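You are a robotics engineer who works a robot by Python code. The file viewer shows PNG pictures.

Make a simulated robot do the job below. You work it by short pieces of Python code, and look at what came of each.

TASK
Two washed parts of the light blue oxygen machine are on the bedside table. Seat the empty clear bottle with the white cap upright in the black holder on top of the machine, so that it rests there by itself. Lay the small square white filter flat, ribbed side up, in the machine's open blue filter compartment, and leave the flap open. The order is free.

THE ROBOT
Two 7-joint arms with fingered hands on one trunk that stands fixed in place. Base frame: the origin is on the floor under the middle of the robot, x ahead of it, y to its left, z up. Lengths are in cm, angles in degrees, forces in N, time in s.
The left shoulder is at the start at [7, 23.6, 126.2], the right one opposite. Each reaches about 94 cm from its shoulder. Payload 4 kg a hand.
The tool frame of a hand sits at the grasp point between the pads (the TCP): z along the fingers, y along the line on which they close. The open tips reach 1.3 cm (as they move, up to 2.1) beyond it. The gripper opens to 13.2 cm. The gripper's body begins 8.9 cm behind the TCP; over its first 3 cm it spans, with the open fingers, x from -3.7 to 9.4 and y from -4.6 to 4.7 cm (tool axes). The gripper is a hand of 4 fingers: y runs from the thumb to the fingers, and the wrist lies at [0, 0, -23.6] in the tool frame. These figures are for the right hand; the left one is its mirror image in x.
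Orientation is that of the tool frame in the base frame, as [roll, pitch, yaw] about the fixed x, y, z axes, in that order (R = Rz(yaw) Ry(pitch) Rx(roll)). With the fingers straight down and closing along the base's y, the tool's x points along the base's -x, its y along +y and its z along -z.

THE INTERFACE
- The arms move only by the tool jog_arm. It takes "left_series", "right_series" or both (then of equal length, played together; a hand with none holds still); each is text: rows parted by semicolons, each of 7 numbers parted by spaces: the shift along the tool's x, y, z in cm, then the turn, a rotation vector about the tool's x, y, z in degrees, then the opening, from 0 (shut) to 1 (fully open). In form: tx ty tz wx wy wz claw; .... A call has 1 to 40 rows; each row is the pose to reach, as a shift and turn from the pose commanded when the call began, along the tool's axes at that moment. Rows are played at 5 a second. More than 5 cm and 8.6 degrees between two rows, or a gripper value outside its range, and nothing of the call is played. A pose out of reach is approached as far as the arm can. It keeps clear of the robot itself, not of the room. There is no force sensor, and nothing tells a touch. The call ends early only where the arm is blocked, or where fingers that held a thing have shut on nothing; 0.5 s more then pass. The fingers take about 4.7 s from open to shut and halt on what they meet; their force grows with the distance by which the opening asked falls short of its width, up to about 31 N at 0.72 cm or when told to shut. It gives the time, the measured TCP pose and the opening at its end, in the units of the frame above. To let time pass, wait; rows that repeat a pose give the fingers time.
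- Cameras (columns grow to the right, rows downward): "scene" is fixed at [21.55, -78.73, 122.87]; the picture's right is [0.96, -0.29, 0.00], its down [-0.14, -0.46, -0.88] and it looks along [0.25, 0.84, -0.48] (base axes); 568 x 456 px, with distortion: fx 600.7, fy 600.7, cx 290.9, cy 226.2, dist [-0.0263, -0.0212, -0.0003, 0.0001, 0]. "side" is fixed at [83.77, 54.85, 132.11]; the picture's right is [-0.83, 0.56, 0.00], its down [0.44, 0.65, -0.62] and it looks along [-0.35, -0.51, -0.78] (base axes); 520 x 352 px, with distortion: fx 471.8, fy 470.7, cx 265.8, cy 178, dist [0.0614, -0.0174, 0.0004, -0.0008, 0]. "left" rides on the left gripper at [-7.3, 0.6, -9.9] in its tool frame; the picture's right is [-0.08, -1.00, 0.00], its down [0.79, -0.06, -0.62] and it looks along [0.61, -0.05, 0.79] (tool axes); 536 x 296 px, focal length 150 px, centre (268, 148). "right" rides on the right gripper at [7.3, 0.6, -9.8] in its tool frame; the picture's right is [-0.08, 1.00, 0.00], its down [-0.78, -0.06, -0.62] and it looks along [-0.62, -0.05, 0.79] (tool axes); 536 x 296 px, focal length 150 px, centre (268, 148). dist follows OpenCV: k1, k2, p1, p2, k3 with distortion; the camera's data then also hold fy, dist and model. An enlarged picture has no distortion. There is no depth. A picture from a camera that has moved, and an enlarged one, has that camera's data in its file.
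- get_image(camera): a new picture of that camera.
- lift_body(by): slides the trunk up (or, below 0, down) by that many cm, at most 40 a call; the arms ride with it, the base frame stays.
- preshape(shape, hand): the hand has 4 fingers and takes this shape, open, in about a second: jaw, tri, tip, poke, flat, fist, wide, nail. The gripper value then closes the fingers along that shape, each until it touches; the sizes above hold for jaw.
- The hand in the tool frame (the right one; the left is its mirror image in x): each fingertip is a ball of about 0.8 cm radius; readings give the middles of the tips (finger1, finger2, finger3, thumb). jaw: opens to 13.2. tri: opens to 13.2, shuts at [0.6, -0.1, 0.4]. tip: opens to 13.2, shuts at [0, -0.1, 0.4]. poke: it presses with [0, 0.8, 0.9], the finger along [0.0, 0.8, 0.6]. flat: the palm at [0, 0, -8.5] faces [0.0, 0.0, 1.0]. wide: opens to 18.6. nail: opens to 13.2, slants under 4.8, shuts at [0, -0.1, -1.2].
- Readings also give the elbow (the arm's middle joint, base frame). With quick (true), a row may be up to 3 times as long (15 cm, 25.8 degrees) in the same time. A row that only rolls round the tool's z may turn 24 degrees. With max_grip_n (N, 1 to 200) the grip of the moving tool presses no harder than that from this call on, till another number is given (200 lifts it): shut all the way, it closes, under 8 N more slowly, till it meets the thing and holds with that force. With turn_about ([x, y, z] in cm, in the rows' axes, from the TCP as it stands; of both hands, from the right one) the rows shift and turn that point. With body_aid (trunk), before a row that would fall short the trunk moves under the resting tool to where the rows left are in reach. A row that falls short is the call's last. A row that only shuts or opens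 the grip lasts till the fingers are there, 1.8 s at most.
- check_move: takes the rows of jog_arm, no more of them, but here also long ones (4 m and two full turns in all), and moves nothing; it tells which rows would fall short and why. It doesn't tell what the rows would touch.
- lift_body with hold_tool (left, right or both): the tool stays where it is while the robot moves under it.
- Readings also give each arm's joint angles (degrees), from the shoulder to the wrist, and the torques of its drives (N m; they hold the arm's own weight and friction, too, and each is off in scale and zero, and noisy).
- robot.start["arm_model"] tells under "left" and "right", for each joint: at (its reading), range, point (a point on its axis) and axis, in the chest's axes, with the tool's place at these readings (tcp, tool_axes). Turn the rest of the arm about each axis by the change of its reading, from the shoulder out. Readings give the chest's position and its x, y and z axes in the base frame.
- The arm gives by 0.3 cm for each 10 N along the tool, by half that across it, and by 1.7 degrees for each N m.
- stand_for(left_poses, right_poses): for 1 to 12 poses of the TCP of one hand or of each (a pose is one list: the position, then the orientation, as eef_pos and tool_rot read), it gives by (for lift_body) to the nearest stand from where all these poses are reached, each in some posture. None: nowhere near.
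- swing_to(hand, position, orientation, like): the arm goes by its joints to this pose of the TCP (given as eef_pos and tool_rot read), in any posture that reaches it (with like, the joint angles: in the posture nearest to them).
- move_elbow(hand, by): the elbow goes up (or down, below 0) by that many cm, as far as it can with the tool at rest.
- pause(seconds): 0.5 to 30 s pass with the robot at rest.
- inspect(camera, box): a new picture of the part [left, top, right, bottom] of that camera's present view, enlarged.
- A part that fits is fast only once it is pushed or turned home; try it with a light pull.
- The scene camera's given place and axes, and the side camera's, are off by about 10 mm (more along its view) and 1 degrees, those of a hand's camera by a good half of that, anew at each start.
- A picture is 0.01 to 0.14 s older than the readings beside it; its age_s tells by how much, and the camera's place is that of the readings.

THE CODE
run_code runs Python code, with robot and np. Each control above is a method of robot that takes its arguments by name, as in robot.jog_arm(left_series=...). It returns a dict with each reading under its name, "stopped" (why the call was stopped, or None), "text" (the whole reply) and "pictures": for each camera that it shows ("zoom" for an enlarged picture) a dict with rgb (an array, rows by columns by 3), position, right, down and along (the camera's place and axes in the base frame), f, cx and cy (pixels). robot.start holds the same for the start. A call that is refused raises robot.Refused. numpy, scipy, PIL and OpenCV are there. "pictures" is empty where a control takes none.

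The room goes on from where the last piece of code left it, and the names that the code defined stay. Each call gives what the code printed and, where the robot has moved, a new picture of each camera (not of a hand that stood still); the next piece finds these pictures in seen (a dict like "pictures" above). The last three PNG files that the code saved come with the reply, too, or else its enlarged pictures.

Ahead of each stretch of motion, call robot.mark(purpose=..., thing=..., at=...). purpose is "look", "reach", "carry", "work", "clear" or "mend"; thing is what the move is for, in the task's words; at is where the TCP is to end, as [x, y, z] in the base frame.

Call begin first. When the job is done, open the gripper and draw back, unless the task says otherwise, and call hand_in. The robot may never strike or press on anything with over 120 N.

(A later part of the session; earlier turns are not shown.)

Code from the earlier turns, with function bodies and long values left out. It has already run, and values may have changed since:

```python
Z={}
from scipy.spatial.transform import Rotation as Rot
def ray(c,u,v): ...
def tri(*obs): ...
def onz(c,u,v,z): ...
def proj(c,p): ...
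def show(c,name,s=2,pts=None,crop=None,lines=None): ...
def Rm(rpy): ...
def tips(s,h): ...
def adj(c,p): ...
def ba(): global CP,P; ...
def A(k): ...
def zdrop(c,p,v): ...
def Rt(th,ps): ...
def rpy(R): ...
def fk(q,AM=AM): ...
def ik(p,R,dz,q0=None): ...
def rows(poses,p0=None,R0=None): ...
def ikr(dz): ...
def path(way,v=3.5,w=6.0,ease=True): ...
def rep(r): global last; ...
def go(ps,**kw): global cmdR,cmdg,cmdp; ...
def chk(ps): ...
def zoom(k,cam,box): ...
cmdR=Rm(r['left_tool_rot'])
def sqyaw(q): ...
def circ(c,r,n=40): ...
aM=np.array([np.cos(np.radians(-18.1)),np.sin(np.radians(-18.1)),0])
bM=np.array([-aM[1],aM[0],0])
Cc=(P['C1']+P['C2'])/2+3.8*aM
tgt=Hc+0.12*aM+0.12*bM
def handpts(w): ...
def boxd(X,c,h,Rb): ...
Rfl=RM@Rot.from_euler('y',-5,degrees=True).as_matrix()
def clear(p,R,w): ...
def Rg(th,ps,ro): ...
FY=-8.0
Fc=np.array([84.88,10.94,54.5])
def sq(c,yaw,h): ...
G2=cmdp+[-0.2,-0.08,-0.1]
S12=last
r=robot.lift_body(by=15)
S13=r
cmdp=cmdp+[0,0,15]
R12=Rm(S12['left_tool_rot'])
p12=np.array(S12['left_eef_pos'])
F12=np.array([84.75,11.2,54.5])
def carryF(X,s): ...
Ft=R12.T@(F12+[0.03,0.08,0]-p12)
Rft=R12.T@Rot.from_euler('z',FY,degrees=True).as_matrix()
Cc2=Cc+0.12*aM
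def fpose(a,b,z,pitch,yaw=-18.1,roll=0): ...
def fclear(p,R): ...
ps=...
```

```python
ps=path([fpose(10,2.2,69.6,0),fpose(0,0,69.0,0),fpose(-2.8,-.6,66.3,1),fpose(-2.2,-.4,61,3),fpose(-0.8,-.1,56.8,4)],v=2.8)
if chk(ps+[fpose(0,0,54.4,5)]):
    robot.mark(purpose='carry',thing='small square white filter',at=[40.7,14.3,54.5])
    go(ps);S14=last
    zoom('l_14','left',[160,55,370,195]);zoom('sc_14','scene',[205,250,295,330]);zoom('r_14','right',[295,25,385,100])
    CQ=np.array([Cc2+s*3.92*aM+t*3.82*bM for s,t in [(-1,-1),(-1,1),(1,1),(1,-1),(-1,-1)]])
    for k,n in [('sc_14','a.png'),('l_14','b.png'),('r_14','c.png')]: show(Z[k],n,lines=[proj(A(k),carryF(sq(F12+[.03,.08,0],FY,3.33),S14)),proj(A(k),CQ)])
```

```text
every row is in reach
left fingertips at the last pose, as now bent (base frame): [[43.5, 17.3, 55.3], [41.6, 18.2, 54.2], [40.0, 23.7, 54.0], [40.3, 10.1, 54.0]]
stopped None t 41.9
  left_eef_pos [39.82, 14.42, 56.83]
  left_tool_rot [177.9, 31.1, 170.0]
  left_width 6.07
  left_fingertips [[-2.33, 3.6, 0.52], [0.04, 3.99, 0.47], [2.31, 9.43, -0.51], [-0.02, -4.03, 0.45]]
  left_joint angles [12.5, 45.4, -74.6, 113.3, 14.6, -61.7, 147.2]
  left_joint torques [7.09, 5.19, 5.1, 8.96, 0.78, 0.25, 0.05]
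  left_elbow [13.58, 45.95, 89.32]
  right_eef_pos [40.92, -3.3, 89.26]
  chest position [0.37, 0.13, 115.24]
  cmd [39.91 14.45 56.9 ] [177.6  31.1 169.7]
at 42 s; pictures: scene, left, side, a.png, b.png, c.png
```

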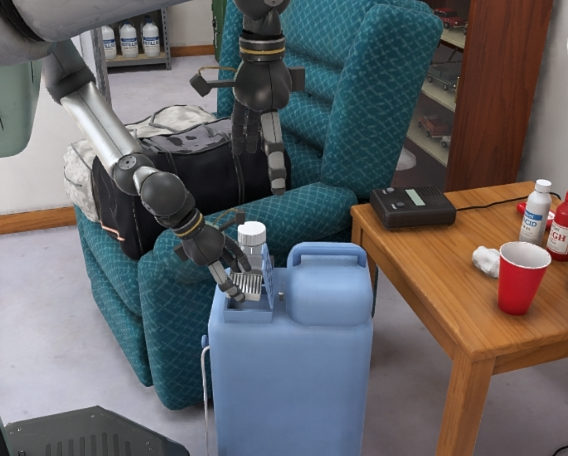

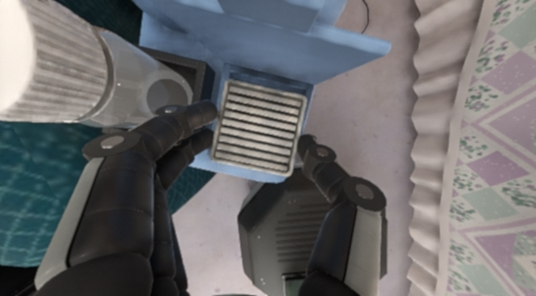

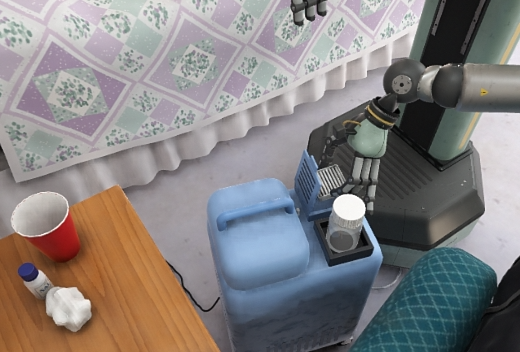

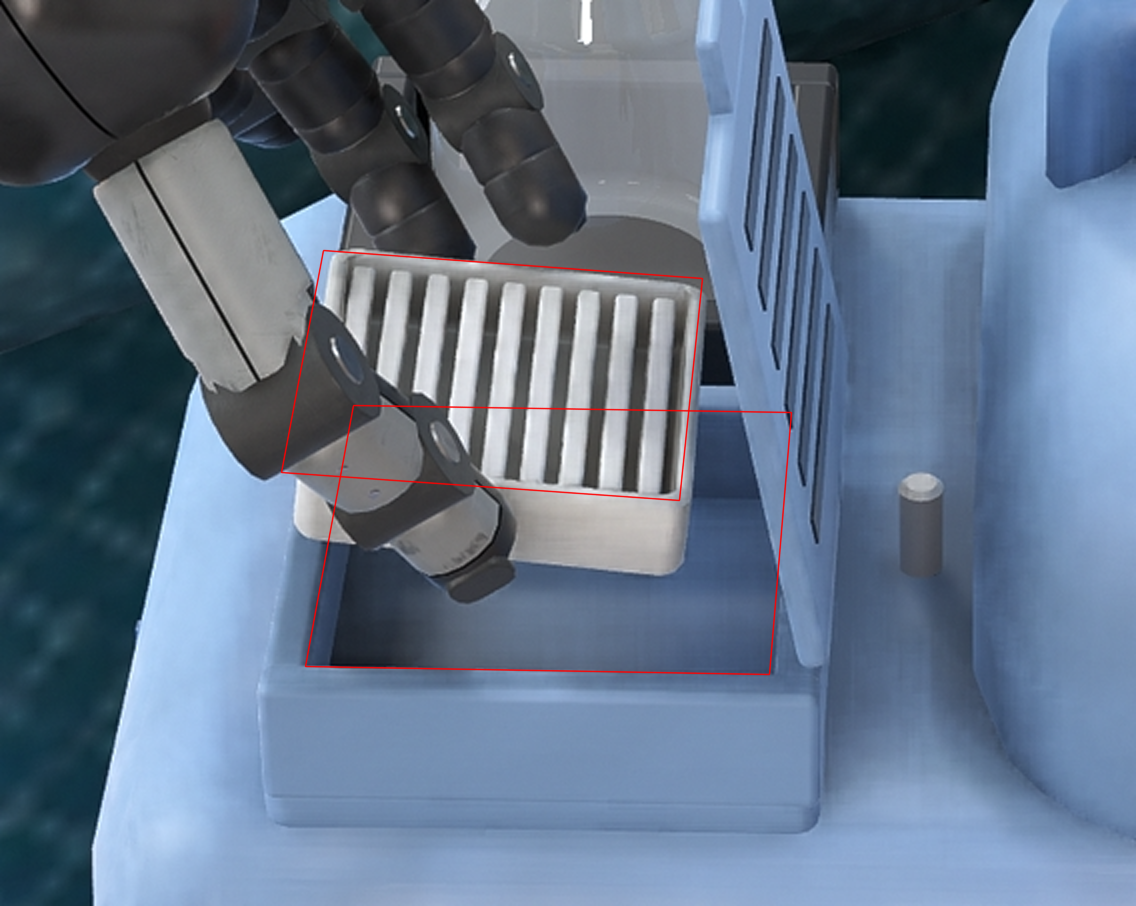

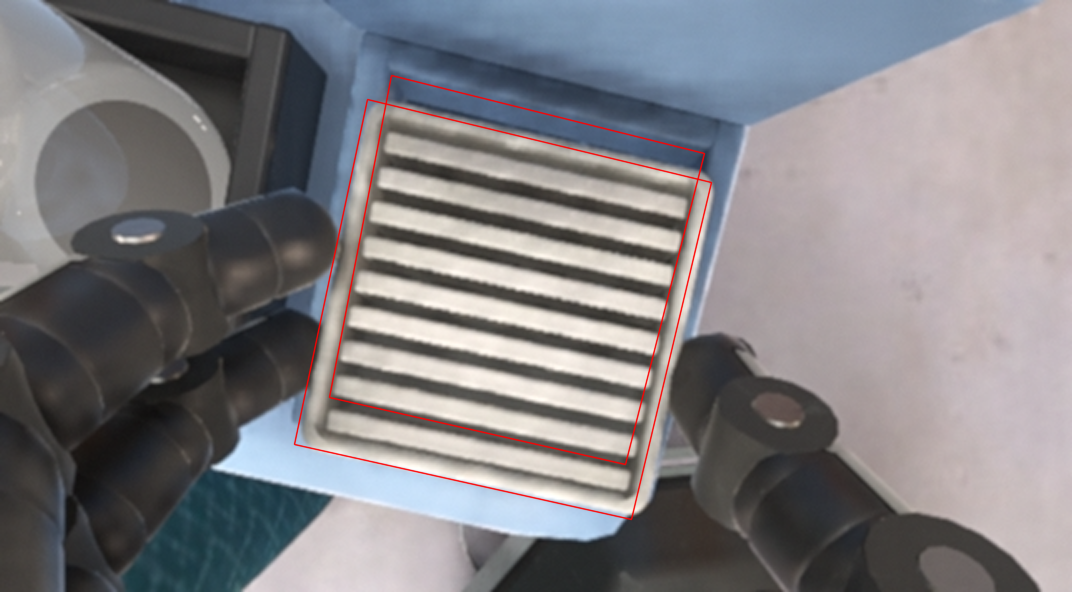

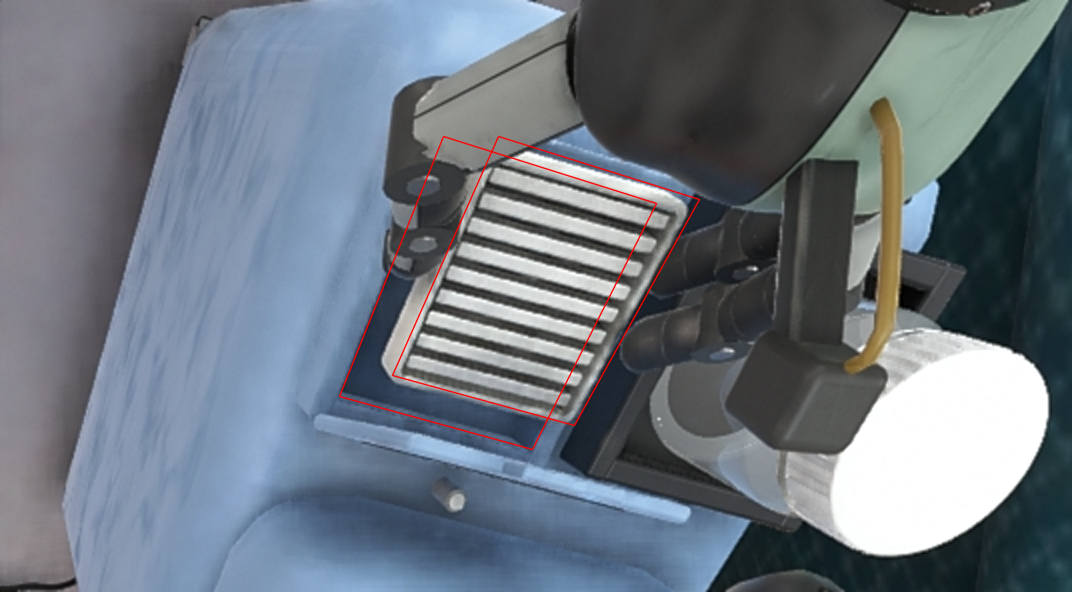

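```python
ps=path([fpose(-0.15,.05,55.3,4.5),fpose(0.05,.08,54.3,5)],v=0.9)
robot.mark(purpose='carry',thing='small square white filter',at=[float(x) for x in ps[-1][0]])
go(ps);S15=last
print(tips(last,'left').round(2))
zoom('l_15','left',[160,55,370,195]);zoom('sc_15','scene',[205,250,295,330]);zoom('r_15','right',[295,25,385,100])
for k,n in [('sc_15','a.png'),('l_15','b.png'),('r_15','c.png')]: show(Z[k],n)
```

```text
stopped None t 43.6
  left_eef_pos [40.85, 14.16, 54.57]
  left_tool_rot [177.7, 30.1, 170.0]
  left_width 6.16
  left_fingertips [[-2.25, 3.69, 0.54], [0.04, 3.99, 0.47], [2.28, 9.58, -0.66], [-0.02, -4.12, 0.32]]
  left_joint angles [11.7, 42.7, -71.9, 108.1, 10.3, -59.6, 148.9]
  left_joint torques [6.66, 5.94, 5.53, 7.5, 0.51, 0.07, 0.15]
  left_elbow [13.34, 45.0, 88.45]
  right_eef_pos [40.91, -3.31, 89.27]
  chest position [0.34, 0.12, 115.24]
  cmd [40.78 14.35 54.42] [177.5  30.1 169.7]
[[43.6  17.44 55.36]
 [41.66 18.08 54.28]
 [40.05 23.99 54.33]
 [40.39 10.07 54.16]]
at 44 s; pictures: scene, left, side, a.png, b.png, c.png
```

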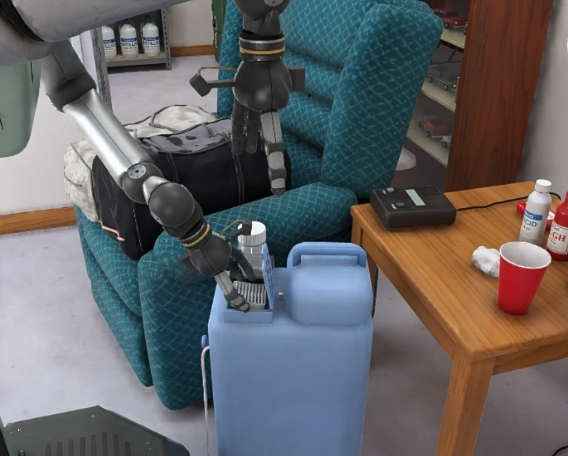

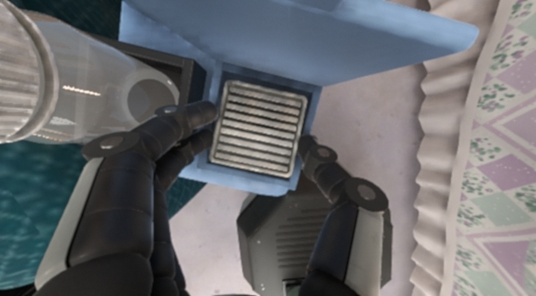

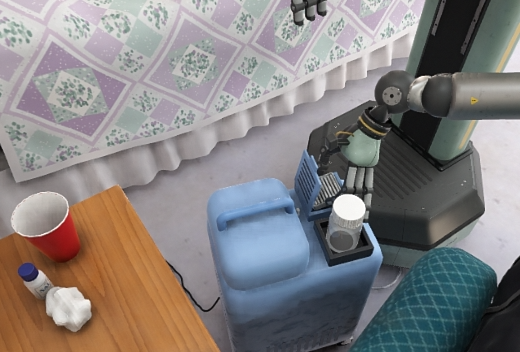

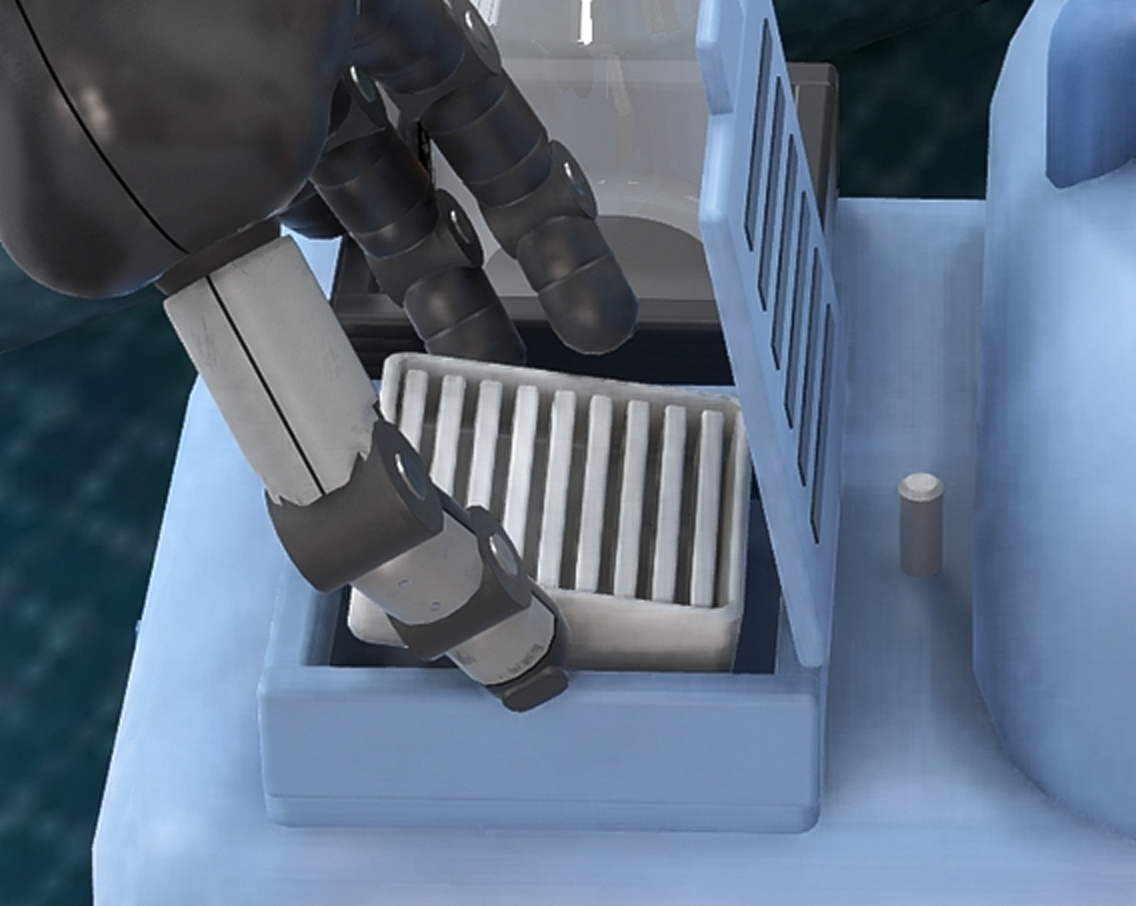

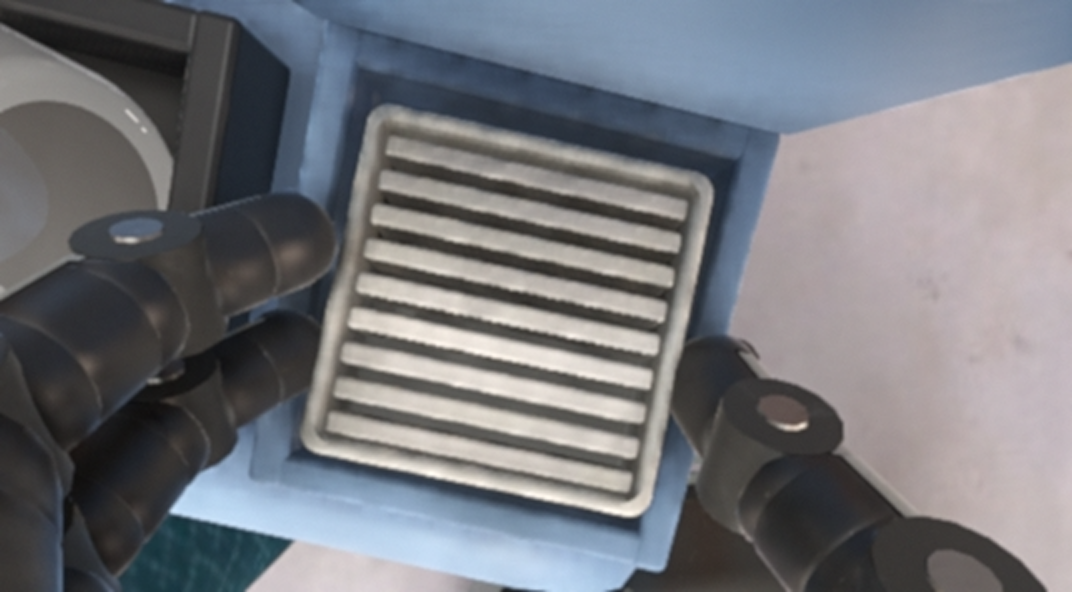

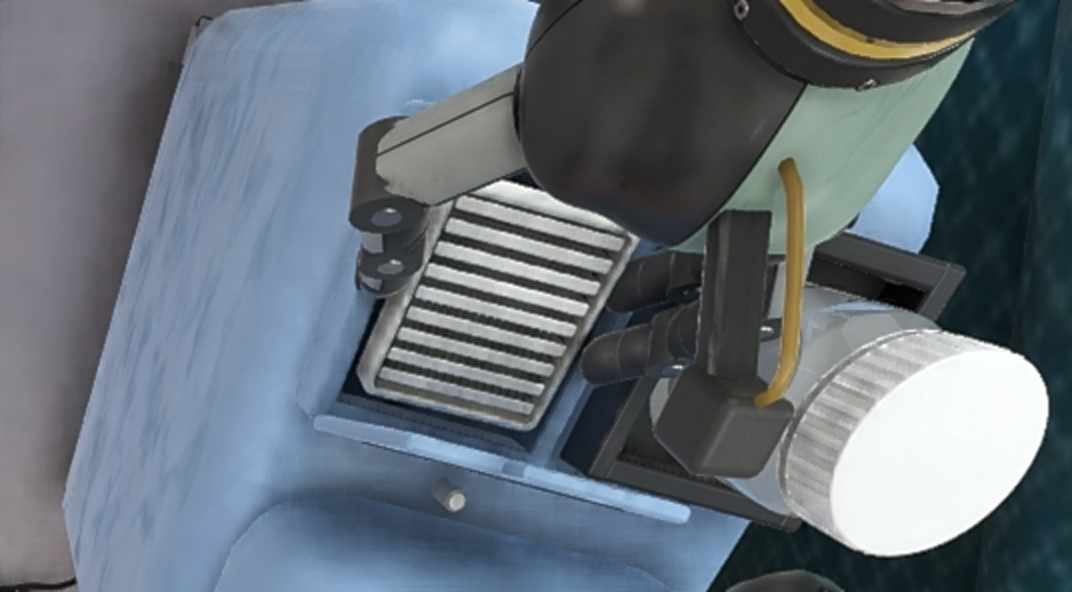

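```python
robot.mark(purpose='clear',thing='small square white filter',at=[float(x) for x in cmdp])
go([(cmdp,cmdR,0.545)])
zoom('l_16','left',[160,55,370,195]);zoom('sc_16','scene',[205,250,295,330])
for k,n in [('sc_16','a.png'),('l_16','b.png')]: show(Z[k],n)
```

```text
stopped None t 45.1
  left_eef_pos [40.78, 14.21, 54.37]
  left_tool_rot [177.8, 29.9, 170.1]
  left_width 7.4
  left_fingertips [[-2.3, 4.1, 0.49], [-0.03, 4.68, 0.52], [2.28, 9.58, -0.66], [0.01, -4.9, 0.36]]
  left_joint angles [11.6, 42.7, -71.9, 108.1, 10.3, -59.4, 149.0]
  left_joint torques [7.08, 3.94, 5.64, 8.06, 0.69, 0.22, 0.09]
  left_elbow [13.34, 45.0, 88.45]
  right_eef_pos [40.92, -3.3, 89.27]
  chest position [0.36, 0.13, 115.24]
  cmd [40.78 14.35 54.42] [177.5  30.1 169.7]
at 45 s; pictures: scene, left, side, a.png, b.png
```

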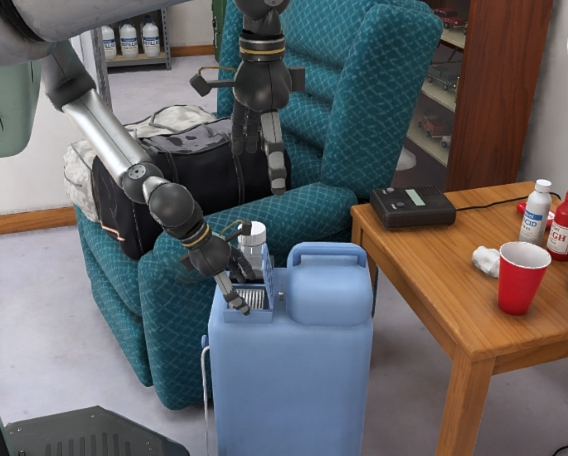

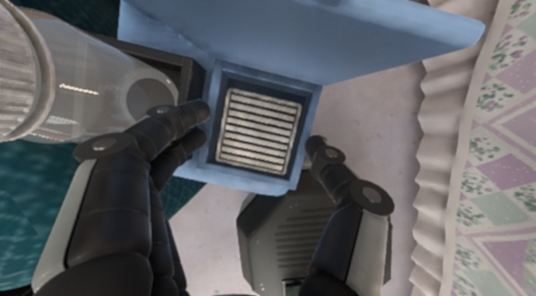

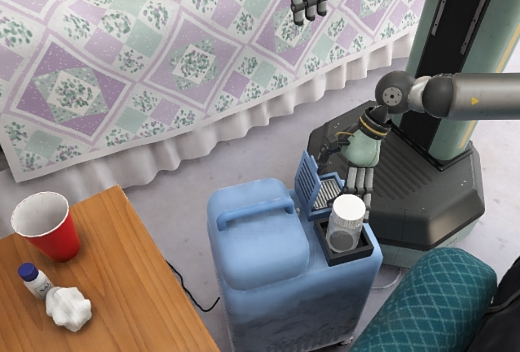

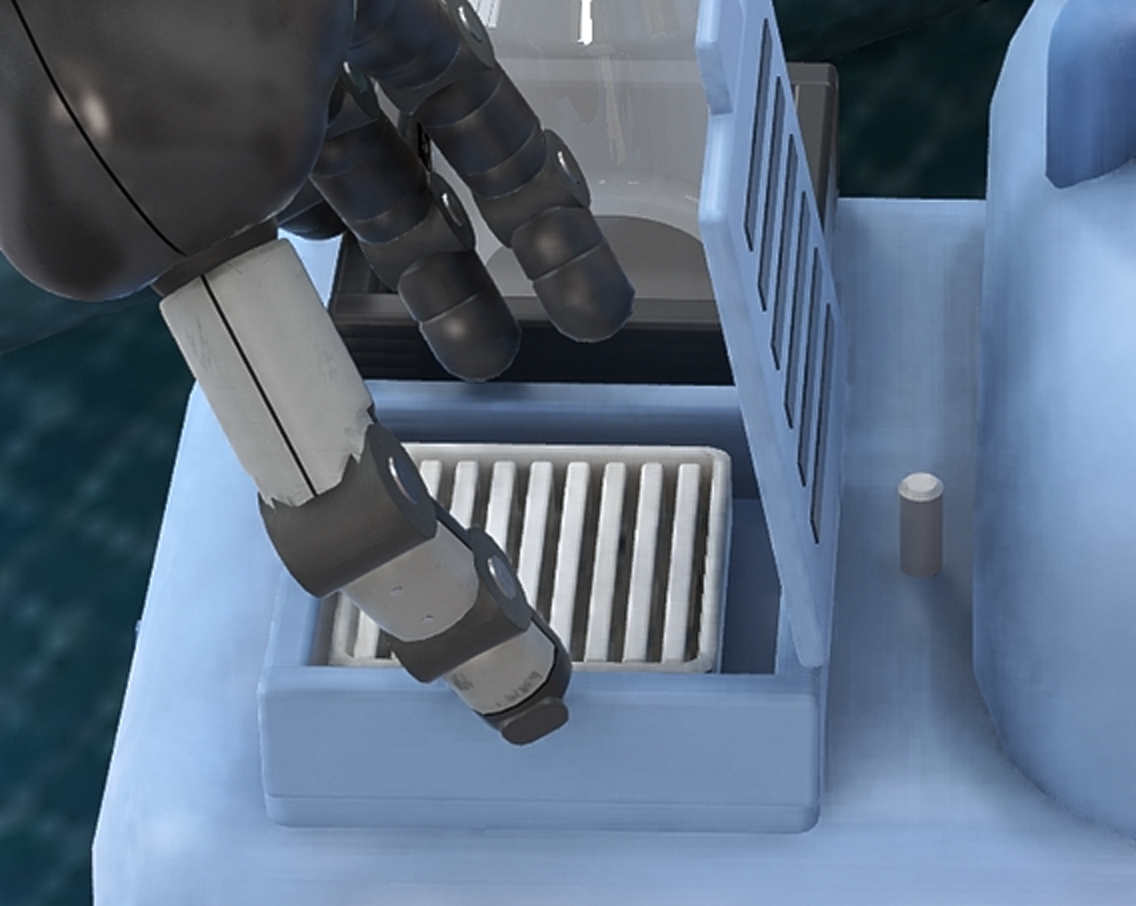

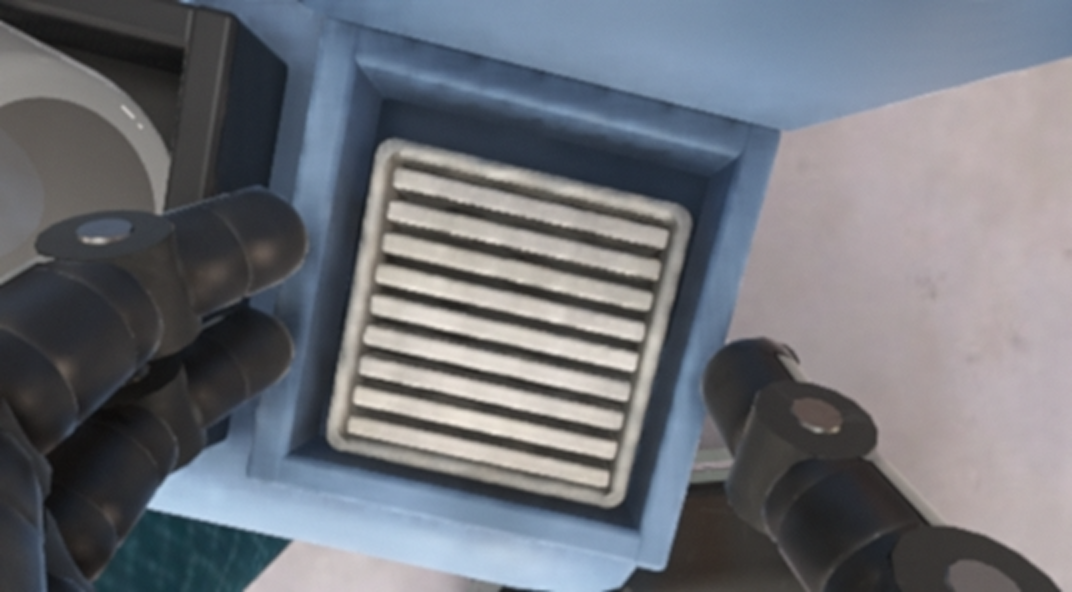

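```python
p0=cmdp.copy();up=np.array([0,0,1.])
end=p0-5.5*aM+0.5*bM+17*up
ps=path([(p0-0.6*aM-0.1*bM+2*up,cmdR,0.545),(p0-3.6*aM-0.3*bM+8*up,cmdR,0.6),(end,cmdR,1.0)],v=2.6)
for p,R,g in ps: print(p.round(1),round(g,2),np.min(list(clear(p,R,g*13.2).values()),0))
if chk(ps):
    robot.mark(purpose='clear',thing='small square white filter',at=[float(x) for x in end])
    go(ps)
    zoom('sc_17','scene',[200,215,320,335]);zoom('sd_17','side',[275,140,405,275]);zoom('r_17','right',[295,25,415,105])
    for k,n in [('sc_17','a.png'),('sd_17','b.png'),('r_17','c.png')]:
        show(Z[k],n,lines=[proj(A(k),circ(tgt+[0,0,11.53],2.85))],pts=proj(A(k),[P['FL1'],P['FL2']]))
```

```text
[40.6 14.4 55. ] 0.55 [1.  1.1 2.4]
[40.2 14.4 56.3] 0.55 [1.1 2.4 2.7]
[39.4 14.6 58. ] 0.55 [1.5 4.  3.3]
[38.2 14.9 60.3] 0.57 [2.1 6.  4.4]
[37.2 15.2 62.6] 0.6 [3.1 8.3 5.3]
[36.6 15.6 65.1] 0.67 [ 4.2 10.7  6.1]
[36.1 15.9 67.5] 0.78 [ 5.9 13.2  7.3]
[35.8 16.2 69.5] 0.88 [ 7.5 15.2  8.4]
[35.7 16.4 70.8] 0.96 [ 8.5 16.5  9.2]
[35.7 16.5 71.4] 1.0 [ 9.  17.2  9.6]
every row is in reach
left fingertips at the last pose, as now bent (base frame): [[38.6, 20.1, 72.2], [36.7, 21.0, 71.1], [34.9, 26.3, 71.2], [35.1, 11.6, 70.9]]
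stopped None t 48.3
  left_eef_pos [35.8, 16.48, 71.41]
  left_tool_rot [177.9, 30.0, 170.0]
  left_width 13.2
  left_fingertips [[-2.3, 7.38, 0.48], [-0.05, 7.35, 0.52], [2.28, 10.28, -1.17], [0.03, -7.62, 0.35]]
  left_joint angles [-8.3, 49.5, -47.0, 141.4, 8.6, -79.4, 136.5]
  left_joint torques [4.06, 6.47, 4.15, 8.96, 0.37, 0.21, 0.08]
  left_elbow [5.74, 48.49, 90.99]
  right_eef_pos [40.92, -3.29, 89.27]
  chest position [0.33, 0.14, 115.2]
  cmd [35.71 16.54 71.42] [177.5  30.1 169.7]
at 48 s; pictures: scene, left, side, a.png, b.png, c.png
```

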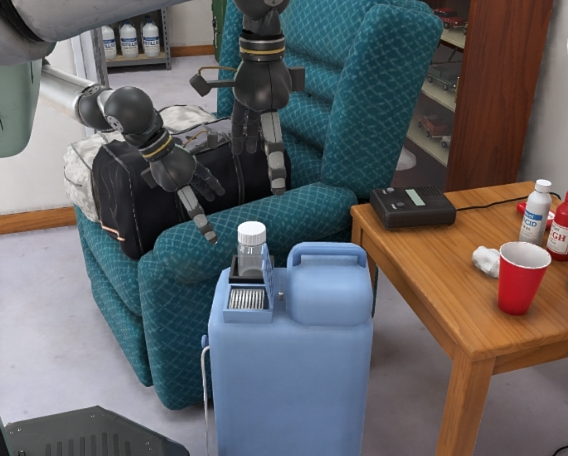

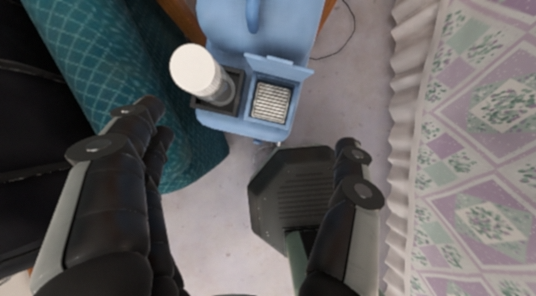

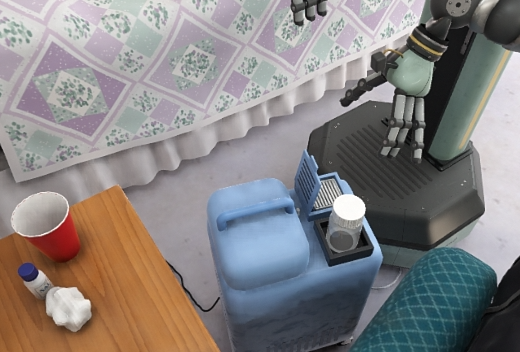

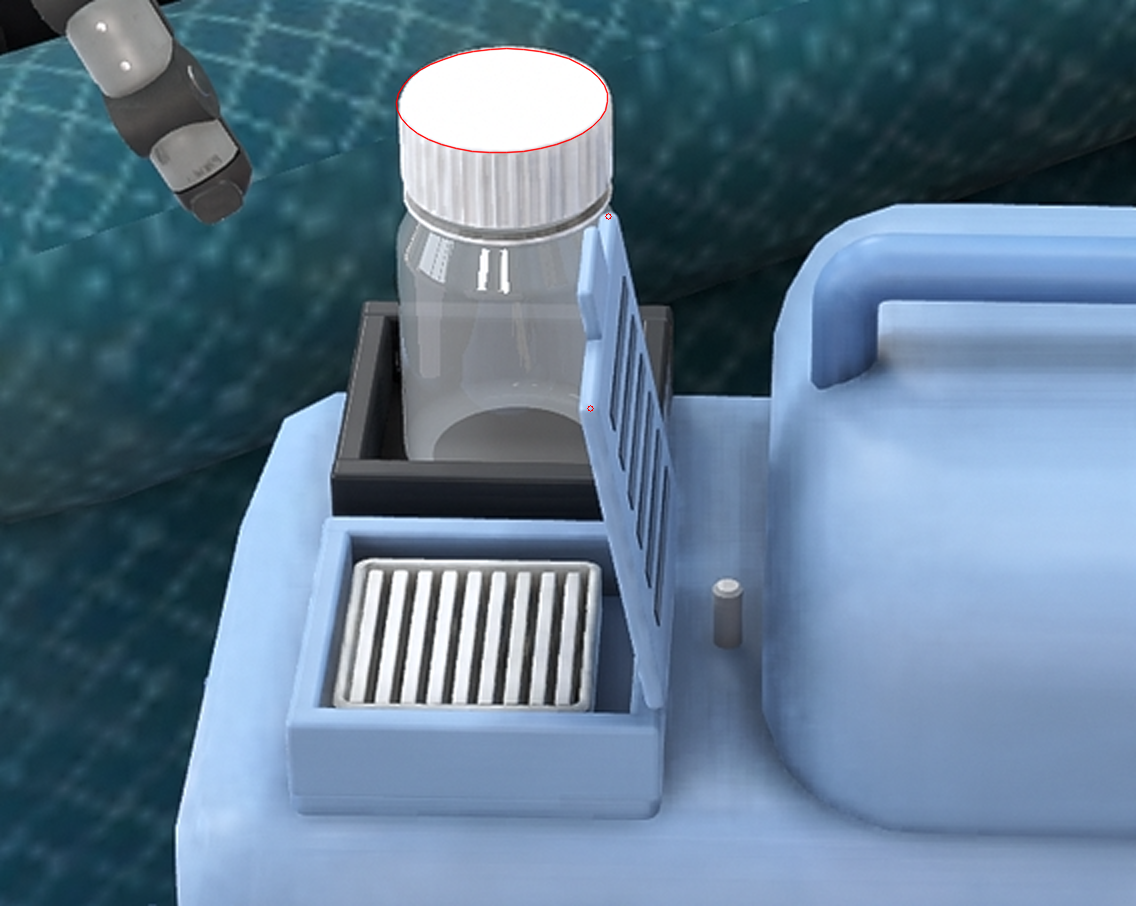

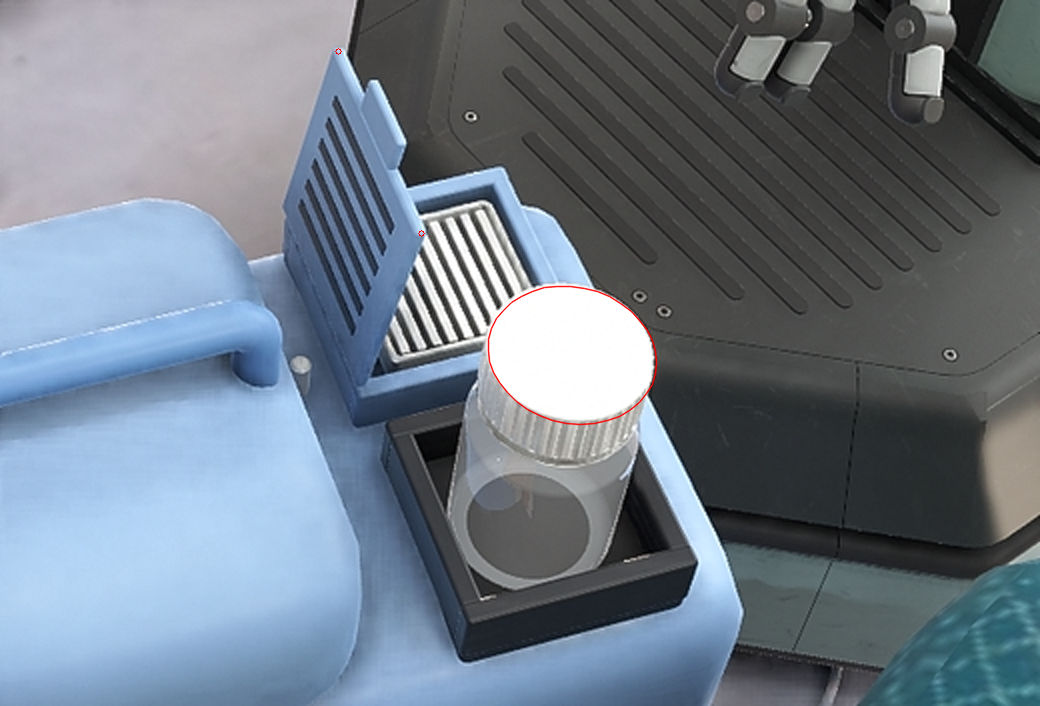

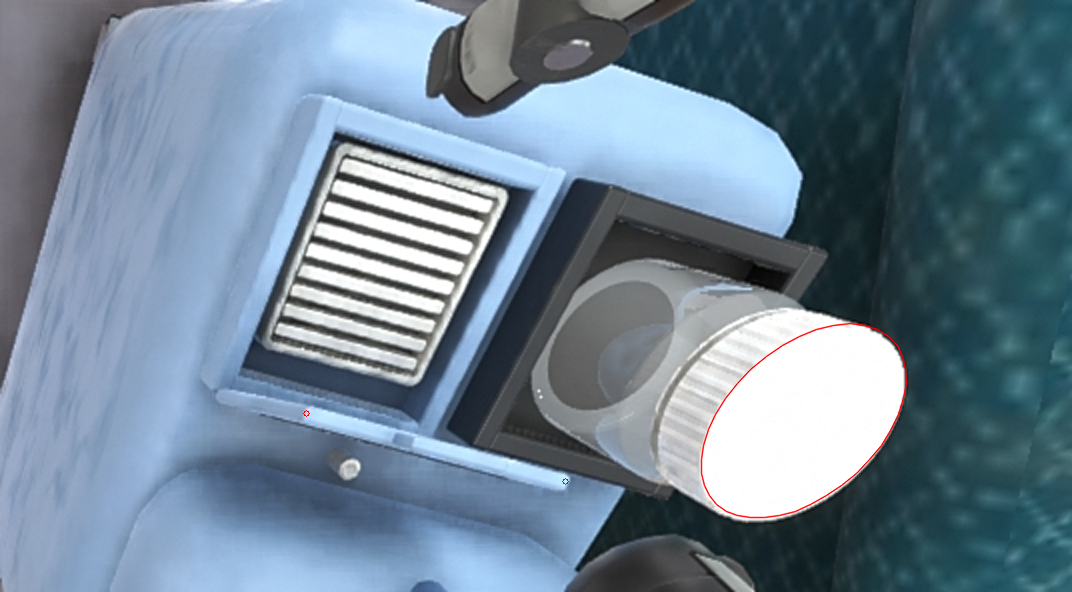

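Request:
hand_in()

```text
Handed in.
```

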